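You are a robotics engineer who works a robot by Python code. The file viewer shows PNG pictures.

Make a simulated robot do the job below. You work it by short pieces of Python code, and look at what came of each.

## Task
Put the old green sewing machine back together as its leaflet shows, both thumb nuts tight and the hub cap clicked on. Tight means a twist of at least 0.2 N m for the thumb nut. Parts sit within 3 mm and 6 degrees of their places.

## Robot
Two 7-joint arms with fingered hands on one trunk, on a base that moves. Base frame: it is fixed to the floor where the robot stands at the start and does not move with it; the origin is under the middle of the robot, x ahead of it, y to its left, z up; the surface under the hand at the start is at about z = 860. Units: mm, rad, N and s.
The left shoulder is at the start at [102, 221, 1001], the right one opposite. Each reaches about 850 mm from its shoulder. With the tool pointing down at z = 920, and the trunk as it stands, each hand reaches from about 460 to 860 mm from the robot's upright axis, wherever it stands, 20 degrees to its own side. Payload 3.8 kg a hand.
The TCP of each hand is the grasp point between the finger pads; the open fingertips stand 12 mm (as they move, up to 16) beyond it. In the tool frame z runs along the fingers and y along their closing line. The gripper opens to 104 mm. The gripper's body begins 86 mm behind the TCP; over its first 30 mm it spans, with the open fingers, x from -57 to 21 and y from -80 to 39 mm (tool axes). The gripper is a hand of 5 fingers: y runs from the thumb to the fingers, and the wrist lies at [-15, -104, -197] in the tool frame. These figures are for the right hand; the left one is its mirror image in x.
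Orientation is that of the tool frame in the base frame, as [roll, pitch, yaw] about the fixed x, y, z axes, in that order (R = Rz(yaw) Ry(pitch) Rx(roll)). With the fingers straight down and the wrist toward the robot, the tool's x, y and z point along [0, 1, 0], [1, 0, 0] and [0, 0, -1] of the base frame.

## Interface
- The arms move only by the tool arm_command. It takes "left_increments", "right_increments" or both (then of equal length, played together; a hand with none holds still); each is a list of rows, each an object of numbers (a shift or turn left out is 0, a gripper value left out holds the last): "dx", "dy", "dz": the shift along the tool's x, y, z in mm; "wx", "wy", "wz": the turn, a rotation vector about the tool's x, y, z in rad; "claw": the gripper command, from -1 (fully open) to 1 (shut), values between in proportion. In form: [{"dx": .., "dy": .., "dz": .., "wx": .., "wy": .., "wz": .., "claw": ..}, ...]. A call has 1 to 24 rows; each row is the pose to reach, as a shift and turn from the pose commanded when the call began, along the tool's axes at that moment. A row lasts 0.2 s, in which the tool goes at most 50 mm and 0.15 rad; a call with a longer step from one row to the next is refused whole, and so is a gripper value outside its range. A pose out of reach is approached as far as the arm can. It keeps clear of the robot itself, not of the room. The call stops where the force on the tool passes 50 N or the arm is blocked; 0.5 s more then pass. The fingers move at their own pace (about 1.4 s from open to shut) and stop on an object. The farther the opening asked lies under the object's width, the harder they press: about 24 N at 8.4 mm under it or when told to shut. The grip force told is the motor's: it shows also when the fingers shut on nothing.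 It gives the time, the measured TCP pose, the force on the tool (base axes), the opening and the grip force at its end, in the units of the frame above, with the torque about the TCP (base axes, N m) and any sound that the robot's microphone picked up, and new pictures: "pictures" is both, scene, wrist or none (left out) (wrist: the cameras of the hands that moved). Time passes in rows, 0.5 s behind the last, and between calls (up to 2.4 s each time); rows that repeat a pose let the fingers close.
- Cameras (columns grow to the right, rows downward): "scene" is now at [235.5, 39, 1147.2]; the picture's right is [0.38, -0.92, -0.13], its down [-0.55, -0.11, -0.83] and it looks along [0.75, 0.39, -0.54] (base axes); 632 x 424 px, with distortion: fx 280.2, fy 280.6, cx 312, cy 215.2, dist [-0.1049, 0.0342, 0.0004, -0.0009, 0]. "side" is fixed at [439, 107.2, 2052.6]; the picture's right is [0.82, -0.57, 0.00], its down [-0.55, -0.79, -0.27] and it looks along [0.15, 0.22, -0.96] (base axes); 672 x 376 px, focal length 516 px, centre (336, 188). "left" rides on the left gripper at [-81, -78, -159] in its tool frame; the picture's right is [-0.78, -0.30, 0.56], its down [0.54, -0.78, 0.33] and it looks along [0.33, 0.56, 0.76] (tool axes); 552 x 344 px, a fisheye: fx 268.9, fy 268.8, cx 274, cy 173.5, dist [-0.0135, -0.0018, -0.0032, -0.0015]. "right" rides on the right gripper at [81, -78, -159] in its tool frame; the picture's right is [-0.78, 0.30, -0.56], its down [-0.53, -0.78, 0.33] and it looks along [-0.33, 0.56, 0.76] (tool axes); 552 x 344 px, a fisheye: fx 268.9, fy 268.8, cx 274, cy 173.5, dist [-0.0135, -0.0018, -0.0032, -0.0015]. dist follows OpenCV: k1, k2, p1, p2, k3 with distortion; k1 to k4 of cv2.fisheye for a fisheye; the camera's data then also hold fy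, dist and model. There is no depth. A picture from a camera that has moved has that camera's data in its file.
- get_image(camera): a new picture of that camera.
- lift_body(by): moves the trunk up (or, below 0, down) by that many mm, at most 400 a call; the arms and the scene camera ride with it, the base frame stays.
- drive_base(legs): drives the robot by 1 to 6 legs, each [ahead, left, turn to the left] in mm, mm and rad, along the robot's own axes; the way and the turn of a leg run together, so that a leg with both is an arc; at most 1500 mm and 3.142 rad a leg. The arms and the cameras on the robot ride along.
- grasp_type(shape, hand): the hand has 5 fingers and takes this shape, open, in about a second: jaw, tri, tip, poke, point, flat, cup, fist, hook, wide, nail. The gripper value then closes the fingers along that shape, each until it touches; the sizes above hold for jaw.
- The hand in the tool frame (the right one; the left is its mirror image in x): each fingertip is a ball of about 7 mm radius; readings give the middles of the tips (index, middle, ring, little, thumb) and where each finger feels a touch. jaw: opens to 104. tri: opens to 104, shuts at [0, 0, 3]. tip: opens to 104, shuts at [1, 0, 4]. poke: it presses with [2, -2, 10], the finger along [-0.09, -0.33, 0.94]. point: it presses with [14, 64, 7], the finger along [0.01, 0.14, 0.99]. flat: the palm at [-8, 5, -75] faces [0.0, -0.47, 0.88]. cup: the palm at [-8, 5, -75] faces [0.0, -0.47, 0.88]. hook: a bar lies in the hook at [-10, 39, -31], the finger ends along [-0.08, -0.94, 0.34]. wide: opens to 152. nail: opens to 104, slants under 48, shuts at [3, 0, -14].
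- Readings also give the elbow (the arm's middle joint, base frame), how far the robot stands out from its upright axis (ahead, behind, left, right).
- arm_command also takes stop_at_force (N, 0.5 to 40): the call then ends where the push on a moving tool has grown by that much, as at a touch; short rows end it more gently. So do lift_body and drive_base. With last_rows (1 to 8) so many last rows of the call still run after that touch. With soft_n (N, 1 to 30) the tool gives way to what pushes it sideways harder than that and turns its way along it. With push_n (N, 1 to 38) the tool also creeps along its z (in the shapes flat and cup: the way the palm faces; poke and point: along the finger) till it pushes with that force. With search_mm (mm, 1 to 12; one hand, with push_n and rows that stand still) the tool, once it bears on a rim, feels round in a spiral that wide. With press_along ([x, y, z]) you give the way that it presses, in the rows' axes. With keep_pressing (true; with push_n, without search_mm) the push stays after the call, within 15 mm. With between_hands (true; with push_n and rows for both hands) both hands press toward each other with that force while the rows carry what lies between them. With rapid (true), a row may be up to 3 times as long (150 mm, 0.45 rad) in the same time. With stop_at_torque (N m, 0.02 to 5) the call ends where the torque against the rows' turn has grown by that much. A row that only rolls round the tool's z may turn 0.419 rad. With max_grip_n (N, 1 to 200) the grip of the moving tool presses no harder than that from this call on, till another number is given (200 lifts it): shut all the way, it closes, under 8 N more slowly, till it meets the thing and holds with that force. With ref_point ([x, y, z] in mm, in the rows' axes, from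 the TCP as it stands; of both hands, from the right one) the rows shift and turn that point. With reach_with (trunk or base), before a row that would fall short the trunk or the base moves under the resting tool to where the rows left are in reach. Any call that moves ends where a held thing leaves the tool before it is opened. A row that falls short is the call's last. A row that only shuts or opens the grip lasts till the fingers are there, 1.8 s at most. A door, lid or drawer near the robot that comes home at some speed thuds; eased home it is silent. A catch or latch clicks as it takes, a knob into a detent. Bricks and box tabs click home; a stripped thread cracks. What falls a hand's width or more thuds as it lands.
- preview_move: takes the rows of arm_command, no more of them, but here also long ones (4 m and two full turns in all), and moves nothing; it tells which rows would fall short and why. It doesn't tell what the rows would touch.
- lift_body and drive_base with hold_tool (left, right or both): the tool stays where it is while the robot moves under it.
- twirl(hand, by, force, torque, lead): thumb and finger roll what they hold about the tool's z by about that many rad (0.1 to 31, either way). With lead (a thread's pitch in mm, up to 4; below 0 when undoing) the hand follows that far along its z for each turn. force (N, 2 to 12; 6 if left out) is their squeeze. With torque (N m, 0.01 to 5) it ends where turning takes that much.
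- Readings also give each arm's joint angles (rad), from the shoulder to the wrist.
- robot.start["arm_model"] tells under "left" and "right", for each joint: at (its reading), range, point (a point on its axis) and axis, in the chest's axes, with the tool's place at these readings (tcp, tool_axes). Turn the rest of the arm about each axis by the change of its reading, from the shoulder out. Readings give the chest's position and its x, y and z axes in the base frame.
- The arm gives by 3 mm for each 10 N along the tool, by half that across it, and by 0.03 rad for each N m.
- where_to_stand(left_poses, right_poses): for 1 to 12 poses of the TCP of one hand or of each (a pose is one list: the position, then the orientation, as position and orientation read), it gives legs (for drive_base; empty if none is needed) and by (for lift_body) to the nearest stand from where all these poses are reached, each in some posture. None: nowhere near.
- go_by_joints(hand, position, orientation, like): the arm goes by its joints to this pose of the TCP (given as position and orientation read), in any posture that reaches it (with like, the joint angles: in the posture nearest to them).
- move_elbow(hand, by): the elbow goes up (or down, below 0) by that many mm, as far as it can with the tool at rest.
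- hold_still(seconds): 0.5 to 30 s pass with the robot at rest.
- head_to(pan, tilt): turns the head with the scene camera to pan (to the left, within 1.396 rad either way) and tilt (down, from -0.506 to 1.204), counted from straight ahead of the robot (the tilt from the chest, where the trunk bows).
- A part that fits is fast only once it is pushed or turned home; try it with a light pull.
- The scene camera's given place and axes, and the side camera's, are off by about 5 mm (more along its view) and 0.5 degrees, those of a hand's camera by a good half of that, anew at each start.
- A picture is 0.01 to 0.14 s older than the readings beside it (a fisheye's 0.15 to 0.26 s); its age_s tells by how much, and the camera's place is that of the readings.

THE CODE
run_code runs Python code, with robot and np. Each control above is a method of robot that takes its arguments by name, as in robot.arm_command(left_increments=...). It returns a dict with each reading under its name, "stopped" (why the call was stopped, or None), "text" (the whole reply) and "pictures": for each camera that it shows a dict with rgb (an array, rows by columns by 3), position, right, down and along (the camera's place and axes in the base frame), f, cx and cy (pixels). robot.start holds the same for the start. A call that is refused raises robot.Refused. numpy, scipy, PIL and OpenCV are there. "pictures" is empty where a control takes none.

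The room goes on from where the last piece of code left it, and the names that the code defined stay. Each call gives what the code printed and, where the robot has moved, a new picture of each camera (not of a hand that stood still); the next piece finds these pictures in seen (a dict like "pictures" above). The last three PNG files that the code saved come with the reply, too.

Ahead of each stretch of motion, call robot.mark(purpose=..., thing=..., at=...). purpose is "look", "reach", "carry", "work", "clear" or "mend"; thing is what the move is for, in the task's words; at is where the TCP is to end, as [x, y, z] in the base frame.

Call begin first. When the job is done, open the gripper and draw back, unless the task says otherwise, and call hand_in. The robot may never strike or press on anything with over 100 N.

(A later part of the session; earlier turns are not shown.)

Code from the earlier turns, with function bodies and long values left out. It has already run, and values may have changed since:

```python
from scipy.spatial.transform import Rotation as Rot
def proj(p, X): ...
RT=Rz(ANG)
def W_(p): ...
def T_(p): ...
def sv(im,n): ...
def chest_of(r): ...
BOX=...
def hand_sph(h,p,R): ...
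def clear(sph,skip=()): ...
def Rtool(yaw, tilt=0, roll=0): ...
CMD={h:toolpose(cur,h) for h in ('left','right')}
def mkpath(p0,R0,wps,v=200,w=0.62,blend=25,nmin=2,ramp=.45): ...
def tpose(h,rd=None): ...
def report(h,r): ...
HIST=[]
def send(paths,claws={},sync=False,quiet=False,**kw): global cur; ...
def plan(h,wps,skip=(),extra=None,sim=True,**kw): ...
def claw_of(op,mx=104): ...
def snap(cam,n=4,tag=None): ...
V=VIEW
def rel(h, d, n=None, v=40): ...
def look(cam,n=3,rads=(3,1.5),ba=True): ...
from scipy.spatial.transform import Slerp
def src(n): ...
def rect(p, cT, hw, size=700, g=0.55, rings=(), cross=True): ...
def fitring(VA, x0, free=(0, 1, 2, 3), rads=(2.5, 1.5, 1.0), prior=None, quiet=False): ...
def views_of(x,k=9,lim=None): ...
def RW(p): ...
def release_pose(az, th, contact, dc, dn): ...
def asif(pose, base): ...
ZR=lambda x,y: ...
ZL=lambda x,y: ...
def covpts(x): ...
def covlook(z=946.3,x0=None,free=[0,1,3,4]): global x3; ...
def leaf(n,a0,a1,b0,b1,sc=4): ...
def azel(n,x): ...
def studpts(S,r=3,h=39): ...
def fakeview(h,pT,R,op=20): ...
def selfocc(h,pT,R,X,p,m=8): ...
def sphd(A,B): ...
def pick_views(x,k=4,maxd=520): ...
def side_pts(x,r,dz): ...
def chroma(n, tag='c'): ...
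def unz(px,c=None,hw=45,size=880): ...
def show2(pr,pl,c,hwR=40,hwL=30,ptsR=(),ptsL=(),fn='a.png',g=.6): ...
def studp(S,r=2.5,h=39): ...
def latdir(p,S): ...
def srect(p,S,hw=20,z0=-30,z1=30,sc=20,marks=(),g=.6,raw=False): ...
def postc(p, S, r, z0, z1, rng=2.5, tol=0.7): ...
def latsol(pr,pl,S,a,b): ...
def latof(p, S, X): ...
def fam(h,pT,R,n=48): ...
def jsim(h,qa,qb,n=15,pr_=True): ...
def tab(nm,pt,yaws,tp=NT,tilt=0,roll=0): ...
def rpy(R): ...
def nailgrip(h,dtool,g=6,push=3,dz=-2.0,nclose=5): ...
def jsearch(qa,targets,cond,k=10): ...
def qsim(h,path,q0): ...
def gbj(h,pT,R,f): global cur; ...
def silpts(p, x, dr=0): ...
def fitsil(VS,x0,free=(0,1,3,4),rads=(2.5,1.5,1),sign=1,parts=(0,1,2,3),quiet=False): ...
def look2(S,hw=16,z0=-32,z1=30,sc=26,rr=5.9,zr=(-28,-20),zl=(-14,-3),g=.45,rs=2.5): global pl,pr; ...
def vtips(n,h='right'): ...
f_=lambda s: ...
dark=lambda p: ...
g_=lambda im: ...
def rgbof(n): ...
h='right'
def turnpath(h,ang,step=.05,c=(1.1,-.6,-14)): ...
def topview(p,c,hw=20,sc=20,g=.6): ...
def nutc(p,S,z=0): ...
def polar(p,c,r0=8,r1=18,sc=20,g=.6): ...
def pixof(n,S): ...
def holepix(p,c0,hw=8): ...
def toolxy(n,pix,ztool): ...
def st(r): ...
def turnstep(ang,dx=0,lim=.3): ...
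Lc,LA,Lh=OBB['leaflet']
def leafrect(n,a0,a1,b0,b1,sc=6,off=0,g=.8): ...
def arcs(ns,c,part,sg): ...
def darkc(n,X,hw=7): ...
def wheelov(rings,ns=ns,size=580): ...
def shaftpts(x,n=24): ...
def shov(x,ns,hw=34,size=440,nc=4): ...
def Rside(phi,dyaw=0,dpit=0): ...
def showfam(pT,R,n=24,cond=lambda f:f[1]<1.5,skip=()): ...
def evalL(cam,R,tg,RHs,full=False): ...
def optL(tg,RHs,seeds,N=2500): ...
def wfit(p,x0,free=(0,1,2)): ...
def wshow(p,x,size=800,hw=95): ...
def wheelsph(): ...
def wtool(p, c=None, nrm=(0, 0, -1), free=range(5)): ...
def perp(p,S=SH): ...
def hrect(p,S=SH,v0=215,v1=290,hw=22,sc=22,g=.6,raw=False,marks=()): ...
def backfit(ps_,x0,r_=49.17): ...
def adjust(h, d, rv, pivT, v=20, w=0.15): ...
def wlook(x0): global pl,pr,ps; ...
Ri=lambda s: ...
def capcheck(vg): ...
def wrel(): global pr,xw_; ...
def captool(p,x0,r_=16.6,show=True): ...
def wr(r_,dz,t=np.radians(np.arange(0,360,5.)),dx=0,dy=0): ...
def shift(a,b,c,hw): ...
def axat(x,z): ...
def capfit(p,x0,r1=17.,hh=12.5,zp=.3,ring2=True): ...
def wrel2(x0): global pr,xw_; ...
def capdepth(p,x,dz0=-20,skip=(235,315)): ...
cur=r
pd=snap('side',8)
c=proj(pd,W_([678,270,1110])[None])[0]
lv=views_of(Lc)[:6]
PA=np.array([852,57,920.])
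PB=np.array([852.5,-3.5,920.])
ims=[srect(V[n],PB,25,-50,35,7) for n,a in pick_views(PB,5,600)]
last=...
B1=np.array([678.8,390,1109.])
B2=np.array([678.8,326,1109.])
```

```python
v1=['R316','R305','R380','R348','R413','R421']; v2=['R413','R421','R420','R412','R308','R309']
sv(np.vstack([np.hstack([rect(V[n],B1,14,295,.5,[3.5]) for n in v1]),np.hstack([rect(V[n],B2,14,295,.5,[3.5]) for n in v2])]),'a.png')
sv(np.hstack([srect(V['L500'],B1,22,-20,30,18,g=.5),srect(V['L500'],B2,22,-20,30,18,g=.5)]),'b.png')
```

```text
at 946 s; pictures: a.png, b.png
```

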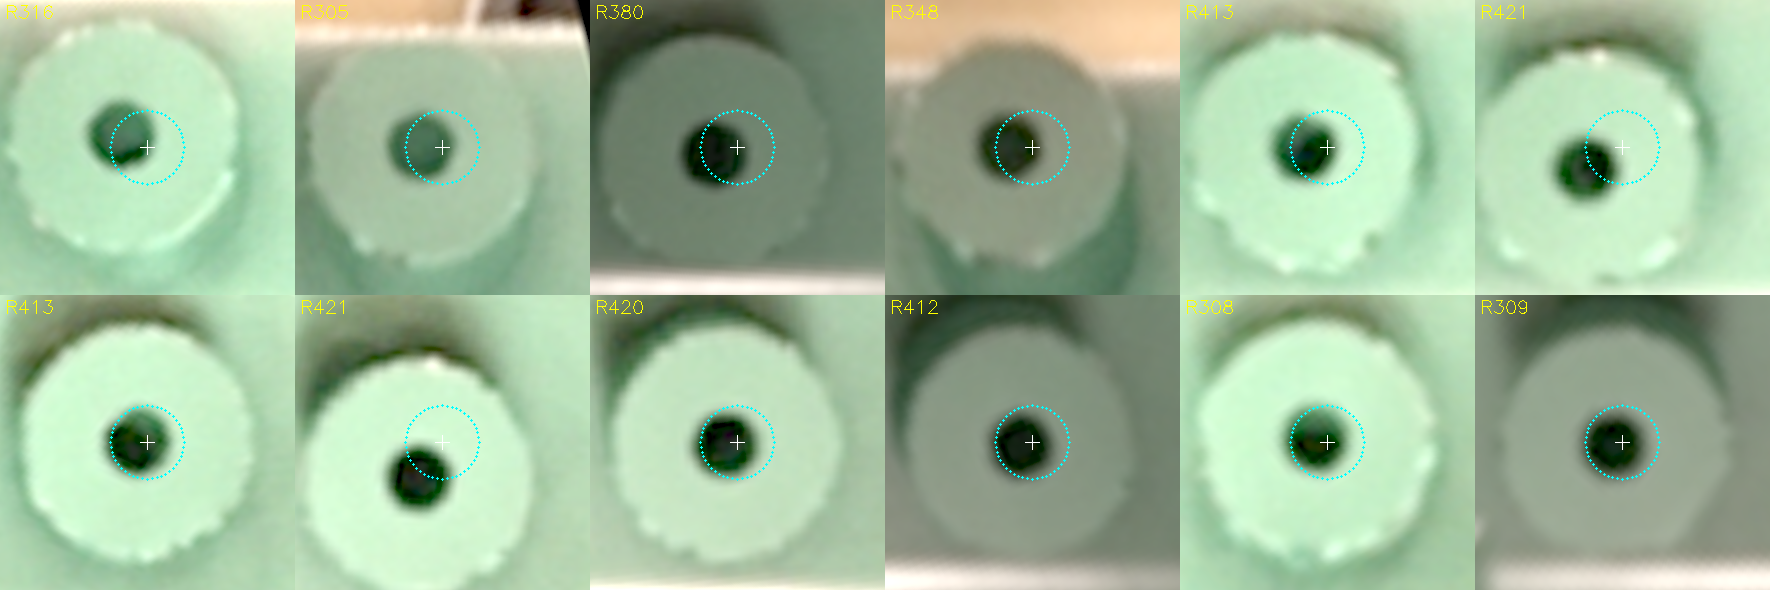

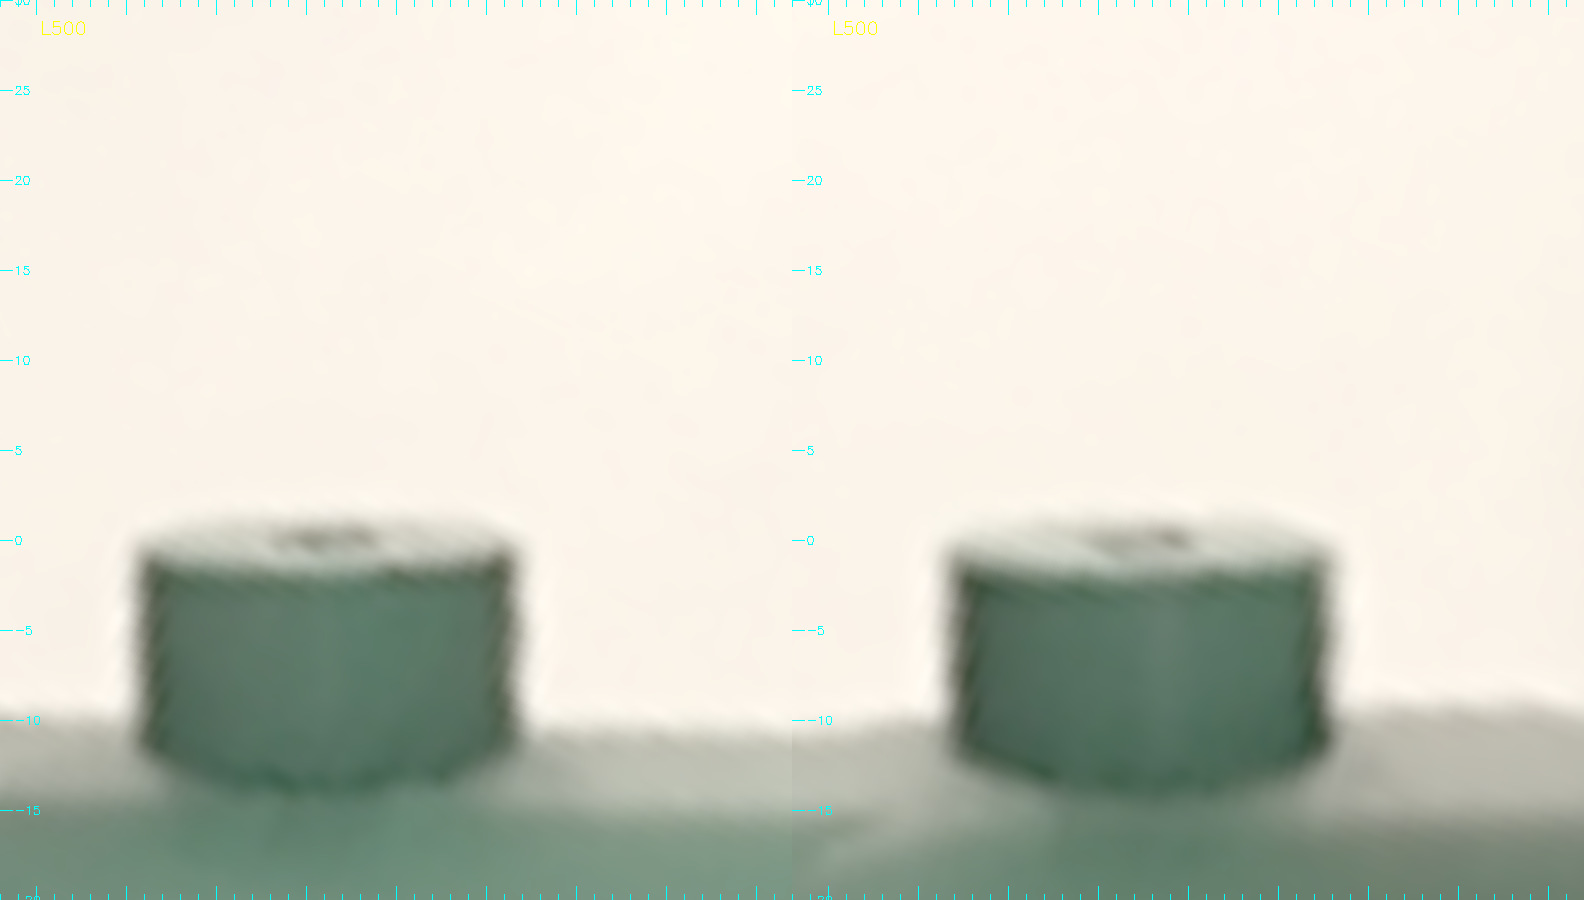

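```python
f1=fitring({n:[(0,360,1)] for n in ['R305','R380','R348','R413','R378','R392']},[678.8,392.2,1109,3.2])
f2=fitring({n:[(0,360,1)] for n in ['R413','R420','R412','R308','R309','R386']},[678.8,326.9,1109,3.2])
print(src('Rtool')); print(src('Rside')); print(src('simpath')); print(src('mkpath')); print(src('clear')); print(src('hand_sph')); print({k:np.round(v).tolist() for k,v in BOX.items()})
print([x_['right_fingertips'] for x_ in HIST if x_['right_shape']=='tip'][5])
```

```text
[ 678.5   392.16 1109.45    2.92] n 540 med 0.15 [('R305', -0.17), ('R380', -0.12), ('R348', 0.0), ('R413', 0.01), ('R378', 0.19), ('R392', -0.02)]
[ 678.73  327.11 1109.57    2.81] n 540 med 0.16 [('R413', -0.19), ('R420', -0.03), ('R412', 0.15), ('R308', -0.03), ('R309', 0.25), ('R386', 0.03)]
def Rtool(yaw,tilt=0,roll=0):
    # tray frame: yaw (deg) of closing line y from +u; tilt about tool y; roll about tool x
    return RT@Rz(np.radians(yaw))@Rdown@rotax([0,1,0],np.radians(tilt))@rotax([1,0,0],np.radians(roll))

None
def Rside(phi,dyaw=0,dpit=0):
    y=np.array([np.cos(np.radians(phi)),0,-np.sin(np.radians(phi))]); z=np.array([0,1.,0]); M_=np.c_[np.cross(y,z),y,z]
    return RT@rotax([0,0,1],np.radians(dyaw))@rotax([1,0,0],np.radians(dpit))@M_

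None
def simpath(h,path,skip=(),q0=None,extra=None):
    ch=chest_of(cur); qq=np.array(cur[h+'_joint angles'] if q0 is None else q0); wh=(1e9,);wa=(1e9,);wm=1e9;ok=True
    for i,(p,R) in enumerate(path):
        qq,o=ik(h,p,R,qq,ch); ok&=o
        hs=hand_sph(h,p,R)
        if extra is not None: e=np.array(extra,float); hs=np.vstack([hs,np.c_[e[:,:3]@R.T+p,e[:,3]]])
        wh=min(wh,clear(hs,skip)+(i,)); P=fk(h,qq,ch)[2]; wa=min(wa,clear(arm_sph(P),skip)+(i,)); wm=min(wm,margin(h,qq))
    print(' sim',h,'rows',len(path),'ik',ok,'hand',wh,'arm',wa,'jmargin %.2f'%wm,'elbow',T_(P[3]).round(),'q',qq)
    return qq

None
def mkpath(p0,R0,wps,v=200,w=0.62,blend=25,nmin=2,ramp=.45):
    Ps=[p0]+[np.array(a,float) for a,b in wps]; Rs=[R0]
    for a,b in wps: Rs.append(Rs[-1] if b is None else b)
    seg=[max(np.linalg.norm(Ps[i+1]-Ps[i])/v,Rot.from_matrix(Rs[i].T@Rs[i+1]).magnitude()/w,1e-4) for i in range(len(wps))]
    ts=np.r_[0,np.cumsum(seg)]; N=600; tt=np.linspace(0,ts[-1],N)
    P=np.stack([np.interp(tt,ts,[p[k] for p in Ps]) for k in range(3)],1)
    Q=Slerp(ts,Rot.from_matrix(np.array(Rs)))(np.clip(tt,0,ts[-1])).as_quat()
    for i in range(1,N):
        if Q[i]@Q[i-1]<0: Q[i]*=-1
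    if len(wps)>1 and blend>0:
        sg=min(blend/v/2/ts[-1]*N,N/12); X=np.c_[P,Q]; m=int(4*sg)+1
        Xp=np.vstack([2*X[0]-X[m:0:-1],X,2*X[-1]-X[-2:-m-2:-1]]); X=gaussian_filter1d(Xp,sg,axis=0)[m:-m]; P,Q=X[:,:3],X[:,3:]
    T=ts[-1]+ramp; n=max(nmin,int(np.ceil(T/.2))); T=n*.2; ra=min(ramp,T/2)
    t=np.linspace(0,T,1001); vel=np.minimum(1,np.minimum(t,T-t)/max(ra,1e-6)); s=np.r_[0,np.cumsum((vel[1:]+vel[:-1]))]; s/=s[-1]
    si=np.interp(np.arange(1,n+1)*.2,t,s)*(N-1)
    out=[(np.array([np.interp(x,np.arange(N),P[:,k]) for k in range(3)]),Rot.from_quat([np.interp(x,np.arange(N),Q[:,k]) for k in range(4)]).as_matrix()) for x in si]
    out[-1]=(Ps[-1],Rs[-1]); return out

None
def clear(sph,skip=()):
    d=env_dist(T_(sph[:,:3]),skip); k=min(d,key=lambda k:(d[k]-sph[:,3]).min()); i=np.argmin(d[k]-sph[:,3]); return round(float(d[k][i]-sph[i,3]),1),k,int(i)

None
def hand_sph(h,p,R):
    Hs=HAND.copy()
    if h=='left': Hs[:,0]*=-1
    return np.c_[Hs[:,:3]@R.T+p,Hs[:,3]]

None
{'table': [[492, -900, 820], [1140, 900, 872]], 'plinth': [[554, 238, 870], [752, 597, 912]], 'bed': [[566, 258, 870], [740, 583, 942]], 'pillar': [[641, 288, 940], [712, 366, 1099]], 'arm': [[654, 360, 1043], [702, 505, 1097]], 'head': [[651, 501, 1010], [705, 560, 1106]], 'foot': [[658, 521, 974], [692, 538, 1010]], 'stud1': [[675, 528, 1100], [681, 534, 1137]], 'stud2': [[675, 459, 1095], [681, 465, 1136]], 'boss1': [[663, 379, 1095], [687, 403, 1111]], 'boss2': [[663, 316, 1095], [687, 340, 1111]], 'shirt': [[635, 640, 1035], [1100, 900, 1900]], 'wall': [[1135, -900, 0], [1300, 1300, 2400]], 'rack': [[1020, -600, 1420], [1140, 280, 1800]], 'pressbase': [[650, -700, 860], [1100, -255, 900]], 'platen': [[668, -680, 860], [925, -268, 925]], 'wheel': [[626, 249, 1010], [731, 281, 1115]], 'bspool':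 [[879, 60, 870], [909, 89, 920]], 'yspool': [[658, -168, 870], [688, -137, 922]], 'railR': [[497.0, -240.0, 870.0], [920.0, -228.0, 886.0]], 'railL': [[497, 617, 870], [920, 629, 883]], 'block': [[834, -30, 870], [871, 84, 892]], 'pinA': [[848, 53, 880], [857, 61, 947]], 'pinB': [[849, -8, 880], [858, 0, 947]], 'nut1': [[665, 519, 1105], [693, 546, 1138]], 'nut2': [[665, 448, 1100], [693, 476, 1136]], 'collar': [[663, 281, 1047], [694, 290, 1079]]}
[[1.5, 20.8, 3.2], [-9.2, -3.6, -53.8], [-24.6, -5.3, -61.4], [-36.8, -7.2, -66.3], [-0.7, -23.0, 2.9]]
at 946 s; pictures: none, as the robot has not moved
```

```python
B1=np.array([678.6,392.2,1109.5]); B2=np.array([678.7,327.1,1109.5])
for nm,P in (('A',PA),('B',PB)):
    for n in ('R208','R204'): print(nm,n,latdir(V[n],P).round(2),[postc(V[n],P,2.8,a,b,tol=.5) for a,b in ((-25,-15),(-5,5),(12,22))])
q0=np.array(cur['right_joint angles']); ch=chest_of(cur)
BOX['boss1']=[np.array([667,381,1095.]),np.array([690,404,1110.])]; BOX['boss2']=[np.array([667,316,1095.]),np.array([690,338,1110.])]; BOX['cap']=[np.array([661,241,1045.]),np.array([696,262,1080.])]
p0=T_(CMD[h][0]); R0=CMD[h][1]
for yaw in (0,15,30,45,60):
    path=mkpath(*CMD[h],[(W_(p0+[0,-45,3]),R0),(W_([852,57,1000]),Rtool(yaw)),(W_([852,57,917]),Rtool(yaw))],v=200,w=.62,blend=25)
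    Q,ok,mg,ca,stp=qsim(h,path,q0); hc=min(clear(hand_sph(h,p,R),('pinA','cap','wheel')) for p,R in path)
    path2=mkpath(*path[-1],[(W_([852,57,990]),Rtool(yaw)),(W_([770,215,1175]),Rtool(100)),(W_([678.6,392,1175]),Rtool(100)),(W_([678.6,392,1135]),Rtool(100))],v=200,w=.62,blend=25)
    Q2,ok2,mg2,ca2,stp2=qsim(h,path2,Q[-1])
    print(yaw,len(path),ok,round(mg,2),ca,round(stp,2),hc,Q[-1].round(2),'|',len(path2),ok2,round(mg2,2),ca2,round(stp2,2),Q2[-1].round(2),Q2[:,1].max().round(2))
```

```text
A R208 [-0.23 -0.97  0.  ] [(np.float64(-0.45), np.float64(2.85)), (np.float64(-0.4), np.float64(2.8)), (np.float64(-0.35), np.float64(2.75))]
A R204 [-0.22 -0.98  0.  ] [(np.float64(-0.55), np.float64(2.9)), (np.float64(-0.5), np.float64(3.0)), (np.float64(-0.3), np.float64(2.85))]
B R208 [-0.62 -0.79  0.  ] [(np.float64(-0.4), np.float64(2.95)), (np.float64(-0.05), np.float64(2.9)), (np.float64(-0.5), np.float64(2.7))]
B R204 [-0.6 -0.8  0. ] [(np.float64(-0.25), np.float64(2.8)), (np.float64(-0.7), np.float64(3.25)), (np.float64(-0.55), np.float64(3.1))]
0 20 True 0.01 77.1 0.75 (17.3, 'pinB', 20) [-0.06  0.31  0.6   1.56 -2.73  1.05  2.93] | 25 True 0.02 88.6 0.1 [ 0.26  0.55 -0.1   2.15 -1.91  1.78  2.48] 0.75
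15 20 False 0.01 77.1 0.74 (21.5, 'bspool', 15) [-1.14  1.93  0.06  1.5  -0.95 -0.13  2.99] | 23 True 0.02 169.9 0.27 [ 0.57  1.12 -0.6   2.15 -1.54  1.24  2.56] 1.98
30 19 False 0.01 77.1 1.8 (21.5, 'bspool', 15) [-1.14  2.01 -0.04  1.4   1.24  0.28  0.67] | 20 False 0.01 191.5 0.2 [-0.54  2.53  0.13  2.15  0.14  0.43  1.44] 2.56
45 19 True 0.44 77.1 0.37 (21.9, 'bspool', 15) [-0.07  1.24 -0.33  1.23 -1.14  0.65  2.07] | 18 True 0.24 177.2 0.38 [-0.59  2.32  0.26  2.15 -0.39  0.46  1.89] 2.32
60 19 True 0.51 77.1 0.15 (23.3, 'pinB', 24) [ 0.06  1.1  -0.25  1.06 -1.24  0.95  1.78] | 17 True 0.36 167.4 0.2 [-0.77  2.07  0.52  2.15 -0.89  0.61  2.27] 2.07
at 946 s; pictures: none, as the robot has not moved
```

```python
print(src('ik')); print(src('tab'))
for x_ in HIST:
    if 470<x_['clock']<600 and x_['right_shape']=='nail': pass
prev=None
for x_ in HIST:
    if 470<x_['clock']<800:
        p_,yw,z_=tpose('right',x_)
        if prev is None or np.linalg.norm(p_-prev)>60: print('%.0f'%x_['clock'],p_.round(),round(yw),z_.round(2),np.round(x_['right_joint angles'],2)); prev=p_
print(robot.start['arm_model']['right'])
```

```text
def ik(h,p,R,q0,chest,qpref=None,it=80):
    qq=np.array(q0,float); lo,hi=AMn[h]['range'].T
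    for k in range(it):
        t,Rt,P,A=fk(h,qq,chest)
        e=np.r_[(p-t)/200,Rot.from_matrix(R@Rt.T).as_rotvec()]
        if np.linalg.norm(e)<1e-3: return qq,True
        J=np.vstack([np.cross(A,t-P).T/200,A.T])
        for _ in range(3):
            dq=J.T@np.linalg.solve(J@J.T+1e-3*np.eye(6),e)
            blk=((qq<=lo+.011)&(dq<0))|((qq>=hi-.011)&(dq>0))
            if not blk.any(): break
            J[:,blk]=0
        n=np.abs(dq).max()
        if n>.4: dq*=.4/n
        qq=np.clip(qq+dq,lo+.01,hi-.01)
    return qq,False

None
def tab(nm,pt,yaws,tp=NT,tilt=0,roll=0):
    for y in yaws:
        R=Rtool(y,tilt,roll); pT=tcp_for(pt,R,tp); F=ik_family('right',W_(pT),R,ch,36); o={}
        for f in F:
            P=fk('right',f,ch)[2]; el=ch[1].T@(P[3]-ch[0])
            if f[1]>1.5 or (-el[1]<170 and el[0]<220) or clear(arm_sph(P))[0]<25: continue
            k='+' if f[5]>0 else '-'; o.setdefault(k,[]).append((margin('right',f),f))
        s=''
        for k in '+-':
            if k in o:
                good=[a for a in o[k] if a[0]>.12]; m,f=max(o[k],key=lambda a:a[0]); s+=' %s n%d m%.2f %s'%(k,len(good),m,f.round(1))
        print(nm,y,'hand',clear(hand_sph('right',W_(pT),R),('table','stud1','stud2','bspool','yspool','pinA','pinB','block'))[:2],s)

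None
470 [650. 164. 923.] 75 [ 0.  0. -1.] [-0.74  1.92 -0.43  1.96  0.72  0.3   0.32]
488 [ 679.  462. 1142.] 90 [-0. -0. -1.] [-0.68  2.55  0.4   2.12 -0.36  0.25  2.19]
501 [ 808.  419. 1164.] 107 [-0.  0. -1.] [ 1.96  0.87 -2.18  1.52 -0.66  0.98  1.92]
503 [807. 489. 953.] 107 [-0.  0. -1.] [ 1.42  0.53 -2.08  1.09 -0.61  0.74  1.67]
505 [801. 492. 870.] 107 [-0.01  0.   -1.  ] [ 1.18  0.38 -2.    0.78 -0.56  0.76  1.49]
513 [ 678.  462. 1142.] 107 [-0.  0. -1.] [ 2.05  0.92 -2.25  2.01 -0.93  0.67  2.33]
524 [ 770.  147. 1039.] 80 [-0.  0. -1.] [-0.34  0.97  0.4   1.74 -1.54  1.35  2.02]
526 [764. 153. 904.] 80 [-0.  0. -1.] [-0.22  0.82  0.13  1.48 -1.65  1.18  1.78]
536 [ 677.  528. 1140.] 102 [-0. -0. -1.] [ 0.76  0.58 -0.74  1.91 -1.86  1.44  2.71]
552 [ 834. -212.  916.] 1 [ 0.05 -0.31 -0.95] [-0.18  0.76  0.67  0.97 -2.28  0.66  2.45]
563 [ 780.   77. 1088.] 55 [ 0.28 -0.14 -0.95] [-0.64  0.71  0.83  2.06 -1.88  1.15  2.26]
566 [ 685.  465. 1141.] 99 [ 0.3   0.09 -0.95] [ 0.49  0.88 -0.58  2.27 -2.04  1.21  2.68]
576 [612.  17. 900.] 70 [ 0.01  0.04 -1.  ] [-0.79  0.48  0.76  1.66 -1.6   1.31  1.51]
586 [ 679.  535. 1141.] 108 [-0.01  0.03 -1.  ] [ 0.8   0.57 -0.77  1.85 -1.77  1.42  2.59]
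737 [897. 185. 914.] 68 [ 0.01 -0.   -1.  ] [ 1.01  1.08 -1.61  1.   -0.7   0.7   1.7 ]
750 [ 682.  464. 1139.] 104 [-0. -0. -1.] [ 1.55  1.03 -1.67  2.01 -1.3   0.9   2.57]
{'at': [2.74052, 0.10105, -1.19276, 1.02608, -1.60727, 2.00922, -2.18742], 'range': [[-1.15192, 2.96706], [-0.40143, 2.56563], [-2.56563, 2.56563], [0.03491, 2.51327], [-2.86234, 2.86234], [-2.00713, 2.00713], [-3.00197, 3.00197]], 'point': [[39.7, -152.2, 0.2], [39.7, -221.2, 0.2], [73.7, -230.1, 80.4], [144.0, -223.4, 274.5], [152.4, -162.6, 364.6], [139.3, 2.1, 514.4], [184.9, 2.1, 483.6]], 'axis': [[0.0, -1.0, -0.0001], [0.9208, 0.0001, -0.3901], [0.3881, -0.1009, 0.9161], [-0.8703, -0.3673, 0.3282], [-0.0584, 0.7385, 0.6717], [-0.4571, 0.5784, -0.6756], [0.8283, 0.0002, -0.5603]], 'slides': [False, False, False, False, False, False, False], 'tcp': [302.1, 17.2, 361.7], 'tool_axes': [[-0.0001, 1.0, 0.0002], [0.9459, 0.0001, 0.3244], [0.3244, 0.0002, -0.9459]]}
at 946 s; pictures: none, as the robot has not moved
```

```python
rng=np.random.default_rng(1); import time
def evalp(path,q,skip=(),extra=None):
    Q,ok,mg,ca,stp=qsim(h,path,q); hc=(1e9,)
    for p,R in path[::2]+path[-1:]:
        hs=hand_sph(h,p,R)
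        if extra is not None: e=np.array(extra,float); hs=np.vstack([hs,np.c_[e[:,:3]@R.T+p,e[:,3]]])
        hc=min(hc,clear(hs,skip))
    return dict(Q=Q,ok=ok,mg=round(float(mg),2),ca=ca,stp=round(float(stp),2),hc=hc,q2=round(float(Q[:,1].max()),2),n=len(path))
def brief(e): return {k:(v[-1].round(2).tolist() if k=='Q' else v) for k,v in e.items()}
res=[]; t0=time.time()
for yaw in (60,70,80,90,100):
  for back,mid in ((45,None),(75,None),(60,([720,90,1020],.5)),(60,([760,100,1000],.8)),(60,([690,60,1000],.8)),(60,([700,100,980],1.))):
    wp=[(W_(p0+[0,-back,3]),R0)]
    if mid: wp.append((W_(mid[0]),Slerp([0,1],Rot.from_matrix([R0,Rtool(yaw)]))(mid[1]).as_matrix()))
    wp+=[(W_([852,57,985]),Rtool(yaw)),(W_([852,57,917]),Rtool(yaw))]
    path=mkpath(*CMD[h],wp,v=200,w=.62,blend=25); e=evalp(path,q0,('pinA','cap','wheel'))
    print(yaw,back,mid,brief(e))
print(time.time()-t0)
```

```text
60 45 None {'Q': [0.06, 1.09, -0.24, 1.06, -1.25, 0.96, 1.79], 'ok': True, 'mg': 0.51, 'ca': 77.1, 'stp': 0.14, 'hc': (23.3, 'pinB', 24), 'q2': 1.26, 'n': 18}
60 75 None {'Q': [0.06, 1.09, -0.24, 1.06, -1.25, 0.96, 1.79], 'ok': True, 'mg': 0.43, 'ca': 76.9, 'stp': 0.14, 'hc': (23.3, 'pinB', 24), 'q2': 1.26, 'n': 19}
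60 60 ([720, 90, 1020], 0.5) {'Q': [0.07, 1.11, -0.27, 1.06, -1.23, 0.95, 1.78], 'ok': True, 'mg': 0.46, 'ca': 76.9, 'stp': 0.2, 'hc': (23.3, 'pinB', 24), 'q2': 1.28, 'n': 19}
60 60 ([760, 100, 1000], 0.8) {'Q': [0.08, 1.13, -0.32, 1.06, -1.18, 0.93, 1.77], 'ok': True, 'mg': 0.39, 'ca': 76.9, 'stp': 0.4, 'hc': (23.3, 'pinB', 24), 'q2': 1.33, 'n': 19}
60 60 ([690, 60, 1000], 0.8) {'Q': [0.1, 1.15, -0.37, 1.06, -1.14, 0.91, 1.76], 'ok': True, 'mg': 0.12, 'ca': 76.9, 'stp': 0.58, 'hc': (23.3, 'pinB', 24), 'q2': 1.39, 'n': 20}
60 60 ([700, 100, 980], 1.0) {'Q': [0.09, 1.14, -0.34, 1.06, -1.16, 0.92, 1.77], 'ok': True, 'mg': 0.01, 'ca': 76.9, 'stp': 0.63, 'hc': (23.3, 'pinB', 24), 'q2': 1.41, 'n': 23}
70 45 None {'Q': [0.2, 1.03, -0.25, 0.93, -1.31, 1.14, 1.6], 'ok': True, 'mg': 0.5, 'ca': 77.1, 'stp': 0.11, 'hc': (19.7, 'pinB', 24), 'q2': 1.18, 'n': 18}
70 75 None {'Q': [0.2, 1.03, -0.25, 0.93, -1.31, 1.14, 1.6], 'ok': True, 'mg': 0.43, 'ca': 76.9, 'stp': 0.11, 'hc': (19.7, 'pinB', 24), 'q2': 1.18, 'n': 19}
70 60 ([720, 90, 1020], 0.5) {'Q': [0.2, 1.04, -0.27, 0.93, -1.3, 1.13, 1.6], 'ok': True, 'mg': 0.45, 'ca': 76.9, 'stp': 0.16, 'hc': (19.7, 'pinB', 24), 'q2': 1.2, 'n': 19}
70 60 ([760, 100, 1000], 0.8) {'Q': [0.21, 1.06, -0.32, 0.93, -1.25, 1.11, 1.59], 'ok': True, 'mg': 0.46, 'ca': 76.9, 'stp': 0.34, 'hc': (19.7, 'pinB', 24), 'q2': 1.25, 'n': 19}
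70 60 ([690, 60, 1000], 0.8) {'Q': [0.24, 1.09, -0.4, 0.93, -1.19, 1.09, 1.58], 'ok': True, 'mg': 0.21, 'ca': 77.0, 'stp': 0.5, 'hc': (19.7, 'pinB', 24), 'q2': 1.34, 'n': 20}
70 60 ([700, 100, 980], 1.0) {'Q': [0.22, 1.07, -0.35, 0.93, -1.23, 1.1, 1.59], 'ok': True, 'mg': 0.07, 'ca': 76.9, 'stp': 0.59, 'hc': (19.7, 'pinB', 24), 'q2': 1.49, 'n': 23}
80 45 None {'Q': [0.35, 0.97, -0.3, 0.78, -1.38, 1.3, 1.42], 'ok': True, 'mg': 0.48, 'ca': 77.1, 'stp': 0.1, 'hc': (17.5, 'pinB', 24), 'q2': 1.12, 'n': 19}
80 75 None {'Q': [0.35, 0.97, -0.3, 0.78, -1.38, 1.3, 1.42], 'ok': True, 'mg': 0.42, 'ca': 76.9, 'stp': 0.11, 'hc': (17.5, 'pinB', 24), 'q2': 1.12, 'n': 19}
80 60 ([720, 90, 1020], 0.5) {'Q': [0.35, 0.98, -0.3, 0.78, -1.38, 1.3, 1.42], 'ok': True, 'mg': 0.43, 'ca': 76.9, 'stp': 0.14, 'hc': (17.5, 'pinB', 24), 'q2': 1.14, 'n': 19}
80 60 ([760, 100, 1000], 0.8) {'Q': [0.36, 0.99, -0.34, 0.78, -1.35, 1.29, 1.41], 'ok': True, 'mg': 0.45, 'ca': 76.9, 'stp': 0.29, 'hc': (17.5, 'pinB', 24), 'q2': 1.2, 'n': 19}
80 60 ([690, 60, 1000], 0.8) {'Q': [0.38, 1.01, -0.4, 0.78, -1.29, 1.26, 1.41], 'ok': True, 'mg': 0.3, 'ca': 77.0, 'stp': 0.39, 'hc': (17.5, 'pinB', 24), 'q2': 1.29, 'n': 20}
80 60 ([700, 100, 980], 1.0) {'Q': [0.38, 1.01, -0.41, 0.78, -1.29, 1.26, 1.41], 'ok': True, 'mg': 0.19, 'ca': 76.9, 'stp': 0.53, 'hc': (17.5, 'pinB', 24), 'q2': 1.37, 'n': 23}
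90 45 None {'Q': [0.53, 0.91, -0.36, 0.59, -1.47, 1.44, 1.22], 'ok': True, 'mg': 0.42, 'ca': 77.1, 'stp': 0.13, 'hc': (17.0, 'pinB', 24), 'q2': 1.07, 'n': 19}
90 75 None {'Q': [0.53, 0.91, -0.36, 0.59, -1.47, 1.44, 1.22], 'ok': True, 'mg': 0.37, 'ca': 76.9, 'stp': 0.13, 'hc': (17.0, 'pinB', 24), 'q2': 1.07, 'n': 20}
90 60 ([720, 90, 1020], 0.5) {'Q': [0.53, 0.91, -0.36, 0.59, -1.48, 1.44, 1.22], 'ok': True, 'mg': 0.36, 'ca': 77.0, 'stp': 0.13, 'hc': (17.0, 'pinB', 24), 'q2': 1.09, 'n': 19}
90 60 ([760, 100, 1000], 0.8) {'Q': [0.53, 0.92, -0.38, 0.59, -1.46, 1.44, 1.22], 'ok': True, 'mg': 0.43, 'ca': 77.0, 'stp': 0.28, 'hc': (17.0, 'pinB', 24), 'q2': 1.14, 'n': 19}
90 60 ([690, 60, 1000], 0.8) {'Q': [0.54, 0.93, -0.43, 0.59, -1.41, 1.42, 1.22], 'ok': True, 'mg': 0.41, 'ca': 76.9, 'stp': 0.39, 'hc': (17.0, 'pinB', 24), 'q2': 1.23, 'n': 21}
90 60 ([700, 100, 980], 1.0) {'Q': [0.54, 0.94, -0.45, 0.59, -1.39, 1.42, 1.21], 'ok': True, 'mg': 0.31, 'ca': 77.0, 'stp': 0.48, 'hc': (17.0, 'pinB', 24), 'q2': 1.32, 'n': 23}
100 45 None {'Q': [0.83, 0.8, -0.49, 0.21, -1.61, 1.55, 0.92], 'ok': True, 'mg': 0.17, 'ca': 77.1, 'stp': 0.21, 'hc': (17.5, 'pinB', 24), 'q2': 1.01, 'n': 19}
100 75 None {'Q': [0.83, 0.8, -0.49, 0.21, -1.61, 1.55, 0.92], 'ok': True, 'mg': 0.17, 'ca': 76.9, 'stp': 0.21, 'hc': (17.5, 'pinB', 24), 'q2': 1.01, 'n': 20}
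100 60 ([720, 90, 1020], 0.5) {'Q': [0.83, 0.8, -0.47, 0.21, -1.63, 1.56, 0.92], 'ok': True, 'mg': 0.17, 'ca': 76.9, 'stp': 0.21, 'hc': (17.5, 'pinB', 24), 'q2': 1.05, 'n': 20}
100 60 ([760, 100, 1000], 0.8) {'Q': [0.83, 0.8, -0.47, 0.21, -1.63, 1.56, 0.92], 'ok': True, 'mg': 0.17, 'ca': 76.9, 'stp': 0.25, 'hc': (17.5, 'pinB', 24), 'q2': 1.1, 'n': 20}
100 60 ([690, 60, 1000], 0.8) {'Q': [0.83, 0.8, -0.51, 0.21, -1.59, 1.55, 0.92], 'ok': True, 'mg': 0.17, 'ca': 76.9, 'stp': 0.35, 'hc': (17.5, 'pinB', 24), 'q2': 1.2, 'n': 21}
100 60 ([700, 100, 980], 1.0) {'Q': [0.83, 0.8, -0.52, 0.21, -1.58, 1.55, 0.92], 'ok': True, 'mg': 0.17, 'ca': 76.9, 'stp': 0.37, 'hc': (17.5, 'pinB', 24), 'q2': 1.27, 'n': 24}
1.7345385551452637
at 946 s; pictures: none, as the robot has not moved
```

```python
PINX=[[0,0,37,3.5],[0,0,20,3.5],[0,0,-30,3.5]]
for nm,P,Bx in (('pinB',[852.3,-3.1],B1),('pinA',[852,57.4],B2)):
  for yaw in (65,72,80):
    path=mkpath(*CMD[h],[(W_(p0+[0,-50,3]),R0),(W_(P+[990]),Rtool(yaw)),(W_(P+[917]),Rtool(yaw))],v=200,w=.62,blend=25); e=evalp(path,q0,(nm,'cap','wheel')+(('pinB',) if nm=='pinA' else ())); print(nm,yaw,brief(e))
    for yb in (97,105):
      for mid,ym in (([775,200,1165],97),([790,200,1170],100)):
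        path2=mkpath(*path[-1],[(W_(P+[985]),Rtool(yaw)),(W_(mid),Rtool(ym)),(W_([700,Bx[1]-25,1180]),Rtool(yb)),(W_([Bx[0],Bx[1],1160]),Rtool(yb)),(W_([Bx[0],Bx[1],1135]),Rtool(yb))],v=200,w=.62,blend=25)
        e2=evalp(path2[3:],e['Q'][-1],('pinA','pinB','block','boss1','boss2','arm','pillar'),PINX); print('     ',yb,mid,brief(e2))
```

```text
pinB 65 {'Q': [0.26, 1.03, -0.24, 0.72, -1.28, 1.19, 1.5], 'ok': True, 'mg': 0.48, 'ca': 77.0, 'stp': 0.11, 'hc': (8.9, 'pinA', 15), 'q2': 1.21, 'n': 19}
      97 [775, 200, 1165] {'Q': [-0.75, 2.06, 0.5, 2.17, -0.94, 0.58, 2.36], 'ok': True, 'mg': 0.34, 'ca': 146.1, 'stp': 0.19, 'hc': (22.4, 'wheel', 28), 'q2': 2.06, 'n': 15}
      97 [790, 200, 1170] {'Q': [-0.66, 2.15, 0.38, 2.17, -0.79, 0.51, 2.25], 'ok': True, 'mg': 0.34, 'ca': 146.9, 'stp': 0.13, 'hc': (28.1, 'nut2', 15), 'q2': 2.15, 'n': 15}
      105 [775, 200, 1165] {'Q': [-0.79, 2.09, 0.54, 2.11, -0.81, 0.65, 2.13], 'ok': True, 'mg': 0.36, 'ca': 146.1, 'stp': 0.19, 'hc': (22.4, 'wheel', 28), 'q2': 2.09, 'n': 15}
      105 [790, 200, 1170] {'Q': [-0.72, 2.16, 0.44, 2.11, -0.69, 0.6, 2.05], 'ok': True, 'mg': 0.4, 'ca': 146.9, 'stp': 0.13, 'hc': (29.4, 'nut2', 15), 'q2': 2.16, 'n': 15}
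pinB 72 {'Q': [0.42, 0.99, -0.28, 0.56, -1.36, 1.31, 1.35], 'ok': True, 'mg': 0.48, 'ca': 77.0, 'stp': 0.13, 'hc': (7.5, 'pinA', 15), 'q2': 1.17, 'n': 19}
      97 [775, 200, 1165] {'Q': [-0.72, 2.09, 0.46, 2.17, -0.9, 0.56, 2.33], 'ok': True, 'mg': 0.34, 'ca': 145.4, 'stp': 0.16, 'hc': (22.4, 'wheel', 28), 'q2': 2.09, 'n': 15}
      97 [790, 200, 1170] {'Q': [0.48, 1.08, -0.5, 2.17, -1.61, 1.27, 2.62], 'ok': True, 'mg': 0.34, 'ca': 146.3, 'stp': 0.19, 'hc': (28.1, 'nut2', 15), 'q2': 1.46, 'n': 15}
      105 [775, 200, 1165] {'Q': [-0.77, 2.12, 0.5, 2.11, -0.77, 0.64, 2.11], 'ok': True, 'mg': 0.39, 'ca': 145.4, 'stp': 0.16, 'hc': (22.4, 'wheel', 28), 'q2': 2.12, 'n': 15}
      105 [790, 200, 1170] {'Q': [0.51, 1.03, -0.51, 2.11, -1.55, 1.35, 2.47], 'ok': True, 'mg': 0.4, 'ca': 146.3, 'stp': 0.19, 'hc': (29.4, 'nut2', 15), 'q2': 1.46, 'n': 15}
pinB 80 {'Q': [0.74, 0.89, -0.39, 0.19, -1.51, 1.44, 1.08], 'ok': False, 'mg': 0.16, 'ca': 77.0, 'stp': 0.23, 'hc': (7.3, 'pinA', 15), 'q2': 1.12, 'n': 19}
      97 [775, 200, 1165] {'Q': [-0.69, 2.12, 0.42, 2.17, -0.85, 0.53, 2.29], 'ok': True, 'mg': 0.34, 'ca': 146.0, 'stp': 0.18, 'hc': (22.4, 'wheel', 28), 'q2': 2.12, 'n': 15}
      97 [790, 200, 1170] {'Q': [0.47, 1.07, -0.48, 2.17, -1.61, 1.28, 2.62], 'ok': True, 'mg': 0.34, 'ca': 147.0, 'stp': 0.17, 'hc': (28.1, 'nut2', 15), 'q2': 1.4, 'n': 15}
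      105 [775, 200, 1165] {'Q': [-0.74, 2.14, 0.47, 2.11, -0.73, 0.62, 2.08], 'ok': True, 'mg': 0.4, 'ca': 146.0, 'stp': 0.18, 'hc': (22.4, 'wheel', 28), 'q2': 2.14, 'n': 15}
      105 [790, 200, 1170] {'Q': [0.5, 1.02, -0.5, 2.11, -1.55, 1.36, 2.47], 'ok': True, 'mg': 0.4, 'ca': 147.0, 'stp': 0.17, 'hc': (29.4, 'nut2', 15), 'q2': 1.4, 'n': 15}
pinA 65 {'Q': [0.13, 1.06, -0.24, 1.0, -1.28, 1.05, 1.69], 'ok': True, 'mg': 0.49, 'ca': 77.0, 'stp': 0.11, 'hc': (25.7, 'bspool', 16), 'q2': 1.23, 'n': 19}
      97 [775, 200, 1165] {'Q': [-0.54, 1.71, 0.34, 2.21, -1.12, 0.84, 2.31], 'ok': True, 'mg': 0.3, 'ca': 186.9, 'stp': 0.2, 'hc': (25.3, 'wheel', 28), 'q2': 1.71, 'n': 12}
      97 [790, 200, 1170] {'Q': [0.15, 1.38, -0.23, 2.21, -1.36, 1.11, 2.42], 'ok': True, 'mg': 0.3, 'ca': 187.5, 'stp': 0.2, 'hc': (25.7, 'wheel', 28), 'q2': 1.53, 'n': 12}
      105 [775, 200, 1165] {'Q': [-0.59, 1.8, 0.37, 2.16, -0.96, 0.86, 2.1], 'ok': True, 'mg': 0.36, 'ca': 186.9, 'stp': 0.2, 'hc': (25.3, 'wheel', 28), 'q2': 1.8, 'n': 12}
      105 [790, 200, 1170] {'Q': [0.25, 1.29, -0.29, 2.15, -1.34, 1.24, 2.29], 'ok': True, 'mg': 0.36, 'ca': 186.2, 'stp': 0.2, 'hc': (25.7, 'wheel', 28), 'q2': 1.47, 'n': 12}
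pinA 72 {'Q': [0.23, 1.02, -0.26, 0.9, -1.32, 1.17, 1.57], 'ok': True, 'mg': 0.48, 'ca': 77.0, 'stp': 0.1, 'hc': (26.2, 'bspool', 16), 'q2': 1.18, 'n': 19}
      97 [775, 200, 1165] {'Q': [-0.47, 1.74, 0.27, 2.21, -1.09, 0.82, 2.29], 'ok': True, 'mg': 0.3, 'ca': 186.8, 'stp': 0.15, 'hc': (25.3, 'wheel', 28), 'q2': 1.74, 'n': 12}
      97 [790, 200, 1170] {'Q': [0.15, 1.38, -0.23, 2.21, -1.36, 1.11, 2.42], 'ok': True, 'mg': 0.3, 'ca': 187.8, 'stp': 0.14, 'hc': (25.7, 'wheel', 28), 'q2': 1.5, 'n': 12}
      105 [775, 200, 1165] {'Q': [-0.54, 1.84, 0.31, 2.16, -0.92, 0.83, 2.07], 'ok': True, 'mg': 0.36, 'ca': 186.8, 'stp': 0.15, 'hc': (25.3, 'wheel', 28), 'q2': 1.84, 'n': 12}
      105 [790, 200, 1170] {'Q': [0.24, 1.29, -0.28, 2.15, -1.35, 1.25, 2.29], 'ok': True, 'mg': 0.36, 'ca': 186.0, 'stp': 0.13, 'hc': (25.7, 'wheel', 28), 'q2': 1.4, 'n': 12}
pinA 80 {'Q': [0.35, 0.97, -0.3, 0.78, -1.38, 1.3, 1.42], 'ok': True, 'mg': 0.47, 'ca': 77.0, 'stp': 0.1, 'hc': (27.1, 'bspool', 16), 'q2': 1.13, 'n': 19}
      97 [775, 200, 1165] {'Q': [-0.43, 1.77, 0.21, 2.21, -1.05, 0.79, 2.27], 'ok': True, 'mg': 0.3, 'ca': 188.5, 'stp': 0.18, 'hc': (25.3, 'wheel', 28), 'q2': 1.77, 'n': 12}
      97 [790, 200, 1170] {'Q': [0.15, 1.38, -0.22, 2.21, -1.36, 1.11, 2.42], 'ok': True, 'mg': 0.3, 'ca': 189.2, 'stp': 0.14, 'hc': (25.7, 'wheel', 28), 'q2': 1.49, 'n': 12}
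      105 [775, 200, 1165] {'Q': [-0.51, 1.87, 0.26, 2.16, -0.88, 0.81, 2.04], 'ok': True, 'mg': 0.36, 'ca': 188.5, 'stp': 0.15, 'hc': (25.3, 'wheel', 28), 'q2': 1.87, 'n': 12}
      105 [790, 200, 1170] {'Q': [0.23, 1.28, -0.27, 2.15, -1.35, 1.26, 2.3], 'ok': True, 'mg': 0.36, 'ca': 185.7, 'stp': 0.13, 'hc': (25.7, 'wheel', 28), 'q2': 1.38, 'n': 12}
at 946 s; pictures: none, as the robot has not moved
```

```python
def carry_search(pose,q,lift,goal,yg,extra,skip,N=250,zapp=1176,umax=830,tilt=0,seed=0,v=200):
    rng=np.random.default_rng(seed); out=[]; pT=T_(pose[0])
    for i in range(N):
        m1=np.array([rng.uniform(700,umax),rng.uniform(130,240),rng.uniform(1090,zapp)]); y1=rng.uniform(88,118)
        m2=np.array([rng.uniform(690,790),goal[1]-rng.uniform(10,70),zapp+rng.uniform(0,10)]); y2=rng.uniform(98,118)
        wp=[(pT+[0,0,lift],pose[1]),(m1,Rtool(y1,tilt)),(m2,Rtool(y2,tilt)),(goal,Rtool(yg,tilt))]
        path=mkpath(*pose,[(W_(a),b) for a,b in wp],v=v,w=.62,blend=25)
        Q,ok,mg,ca,stp=qsim(h,path,q)
        if not ok or Q[:,1].max()>1.5: continue
        e=evalp(path[3:],Q[2],skip,extra); hc=min(clear(np.c_[np.array(extra,float)[:,:3]@R.T+p,np.array(extra,float)[:,3]],skip)[0] for p,R in path[3:])
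        L=sum(np.linalg.norm(a[0]-b[0]) for a,b in zip(wp[1:],wp[:-1]))
        cost=Q[:,1].max()*3+L/300+max(0,25-min(e['hc'][0],hc))/10+max(0,.3-mg)*5+stp
        out.append((cost,wp,brief(e),round(L),hc,round(float(Q[:,1].max()),2)))
    out.sort(key=lambda a:a[0])
    for c,wp,e,L,hc,q2 in out[:3]: print(round(c,2),[(a.round().tolist(),round(float(np.degrees(np.arctan2(*(RT.T@b)[[1,0],1]))))) for a,b in wp],e,L,hc,q2)
    return out
pathA=mkpath(*CMD[h],[(W_(p0+[0,-50,3]),R0),(W_([852,57.4,990]),Rtool(80)),(W_([852,57.4,917]),Rtool(80))],v=200,w=.62,blend=25); qA=qsim(h,pathA,q0)[0][-1]
oA=carry_search(pathA[-1],qA,45,B1+[0,0,55],105,PINX,('pinA','block'))
pathB=mkpath(*CMD[h],[(W_(p0+[0,-50,3]),R0),(W_([852.3,-3,990]),Rtool(70)),(W_([852.3,-3,917]),Rtool(70))],v=200,w=.62,blend=25); qB=qsim(h,pathB,q0)[0][-1]
oB=carry_search(pathB[-1],qB,45,B2+[0,0,55],105,PINX,('pinA','pinB','block'))
```

```text
6.21 [([852.0, 57.0, 962.0], 80), ([819.0, 222.0, 1098.0], 109), ([739.0, 333.0, 1178.0], 102), ([679.0, 392.0, 1164.0], 105)] {'Q': [0.55, 1.0, -0.45, 2.12, -1.52, 1.43, 2.52], 'ok': True, 'mg': 0.39, 'ca': 175.2, 'stp': 0.15, 'hc': (14.0, 'boss1', 28), 'q2': 1.14, 'n': 12} 460 14.0 1.14
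6.26 [([852.0, 57.0, 962.0], 80), ([807.0, 237.0, 1101.0], 114), ([762.0, 337.0, 1180.0], 99), ([679.0, 392.0, 1164.0], 105)] {'Q': [0.55, 0.99, -0.45, 2.12, -1.53, 1.44, 2.52], 'ok': True, 'mg': 0.39, 'ca': 174.5, 'stp': 0.17, 'hc': (14.0, 'boss1', 28), 'q2': 1.14, 'n': 13} 468 14.0 1.14
6.29 [([852.0, 57.0, 962.0], 80), ([808.0, 202.0, 1111.0], 116), ([734.0, 336.0, 1181.0], 102), ([679.0, 392.0, 1164.0], 105)] {'Q': [0.55, 1.0, -0.46, 2.12, -1.52, 1.43, 2.52], 'ok': True, 'mg': 0.33, 'ca': 175.3, 'stp': 0.17, 'hc': (14.0, 'boss1', 28), 'q2': 1.16, 'n': 12} 461 14.0 1.16
6.63 [([852.0, -3.0, 962.0], 70), ([798.0, 223.0, 1102.0], 110), ([737.0, 298.0, 1183.0], 115), ([679.0, 327.0, 1164.0], 105)] {'Q': [0.29, 1.27, -0.23, 2.16, -1.32, 1.33, 2.34], 'ok': True, 'mg': 0.35, 'ca': 165.7, 'stp': 0.15, 'hc': (14.0, 'boss2', 28), 'q2': 1.27, 'n': 13} 466 14.0 1.27
6.64 [([852.0, -3.0, 962.0], 70), ([820.0, 176.0, 1123.0], 106), ([756.0, 277.0, 1177.0], 110), ([679.0, 327.0, 1164.0], 105)] {'Q': [0.29, 1.27, -0.24, 2.16, -1.31, 1.32, 2.34], 'ok': True, 'mg': 0.35, 'ca': 160.8, 'stp': 0.14, 'hc': (14.0, 'boss2', 28), 'q2': 1.27, 'n': 13} 467 14.0 1.27
6.66 [([852.0, -3.0, 962.0], 70), ([822.0, 174.0, 1122.0], 103), ([713.0, 307.0, 1180.0], 112), ([679.0, 327.0, 1164.0], 105)] {'Q': [0.29, 1.28, -0.24, 2.16, -1.31, 1.32, 2.34], 'ok': True, 'mg': 0.35, 'ca': 164.9, 'stp': 0.13, 'hc': (14.0, 'boss2', 28), 'q2': 1.28, 'n': 12} 465 14.0 1.28
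at 946 s; pictures: none, as the robot has not moved
```

```python
p0=T_(CMD[h][0]); R0=CMD[h][1]
robot.mark(purpose='clear',thing='hub cap',at=W_(p0+[0,-40,3]).tolist())
path=rel(h,[0,-1.5,0],2)+mkpath(CMD[h][0]+W_([0,-1.5,0]),R0,[(W_(p0+[0,-42,2]),R0)],v=90,ramp=.3)[:-1]
r=send({h:path},{h:claw_of(50)})
robot.mark(purpose='reach',thing='spool pin',at=W_([852,57.4,917]).tolist())
path=plan(h,[(p0+[8,-60,3],R0),([852,57.4,978],Rtool(80))],skip=('cap','wheel'),v=200,blend=25)
print(brief(evalp(path,cur['right_joint angles'])))
r=send({h:path},{h:claw_of(50)})
r=robot.grasp_type(shape='tip',hand='right'); cur=r; HIST.append(r); report(h,r); print(r['right_joint angles'],r['right_fingertips'])
pr=look('right',4,ba=False)
sv(np.hstack([srect(pr,PA,25,-50,35,10),srect(pr,PB,25,-50,35,10)]),'a.png')
```

```text
right t=948.1 T [ 677.89  210.38 1063.1 ] yaw 0.5 z [ 0.    1.   -0.01] F [ 0.56 -0.23  0.7 ] Tq [ 0.   -0.04 -0.02] open 49.4 grip 0.1 stop: None | cmd-meas [-0.01 -2.35 -0.37] 0.25
    {"right joints allow a turn about the tool's z of": [1.396, -0.873]}
 sim right rows 16 ik True hand (54.1, 'pinA', 24, 15) arm (79.4, 'table', 11, 0) jmargin 0.45 elbow [ 531.  -14. 1254.] q [ 0.23  1.11 -0.23  1.01 -1.31  1.32  1.57]
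 preview: every row is in reach
{'Q': [0.23, 1.11, -0.23, 1.01, -1.31, 1.32, 1.57], 'ok': True, 'mg': 0.45, 'ca': 79.4, 'stp': 0.1, 'hc': (54.1, 'pinA', 24), 'q2': 1.11, 'n': 16}
right t=951.7 T [852.48  60.35 979.  ] yaw 80.1 z [-0. -0. -1.] F [-0.6  -0.38  1.3 ] Tq [ 0.03 -0.01  0.  ] open 49.4 grip 0.1 stop: None | cmd-meas [-0.48 -2.95 -1.  ] 0.21
    {"right joints allow a turn about the tool's z of": [0.873, -0.698]}
right t=952.6 T [852.26  60.3  979.  ] yaw 80.1 z [-0. -0. -1.] F [-0.29  0.99 -0.3 ] Tq [ 0.01 -0.01  0.  ] open 95.4 grip 0.1 stop: None | cmd-meas [-0.26 -2.9  -1.  ] 0.15
[0.225, 1.122, -0.236, 1.025, -1.295, 1.306, 1.574] [[-0.1, 56.3, 2.6], [-8.7, -3.0, -42.9], [-24.6, -7.8, -55.7], [-36.5, -7.9, -60.6], [-0.4, -59.2, 2.2]]
view R503
 tcp [851.05  59.81 978.16] cmd-act [ 0.95 -2.41 -0.16] tilt [-1.72 -1.17] pts 3 crv 0
at 954 s; pictures: scene, right, side, a.png
```

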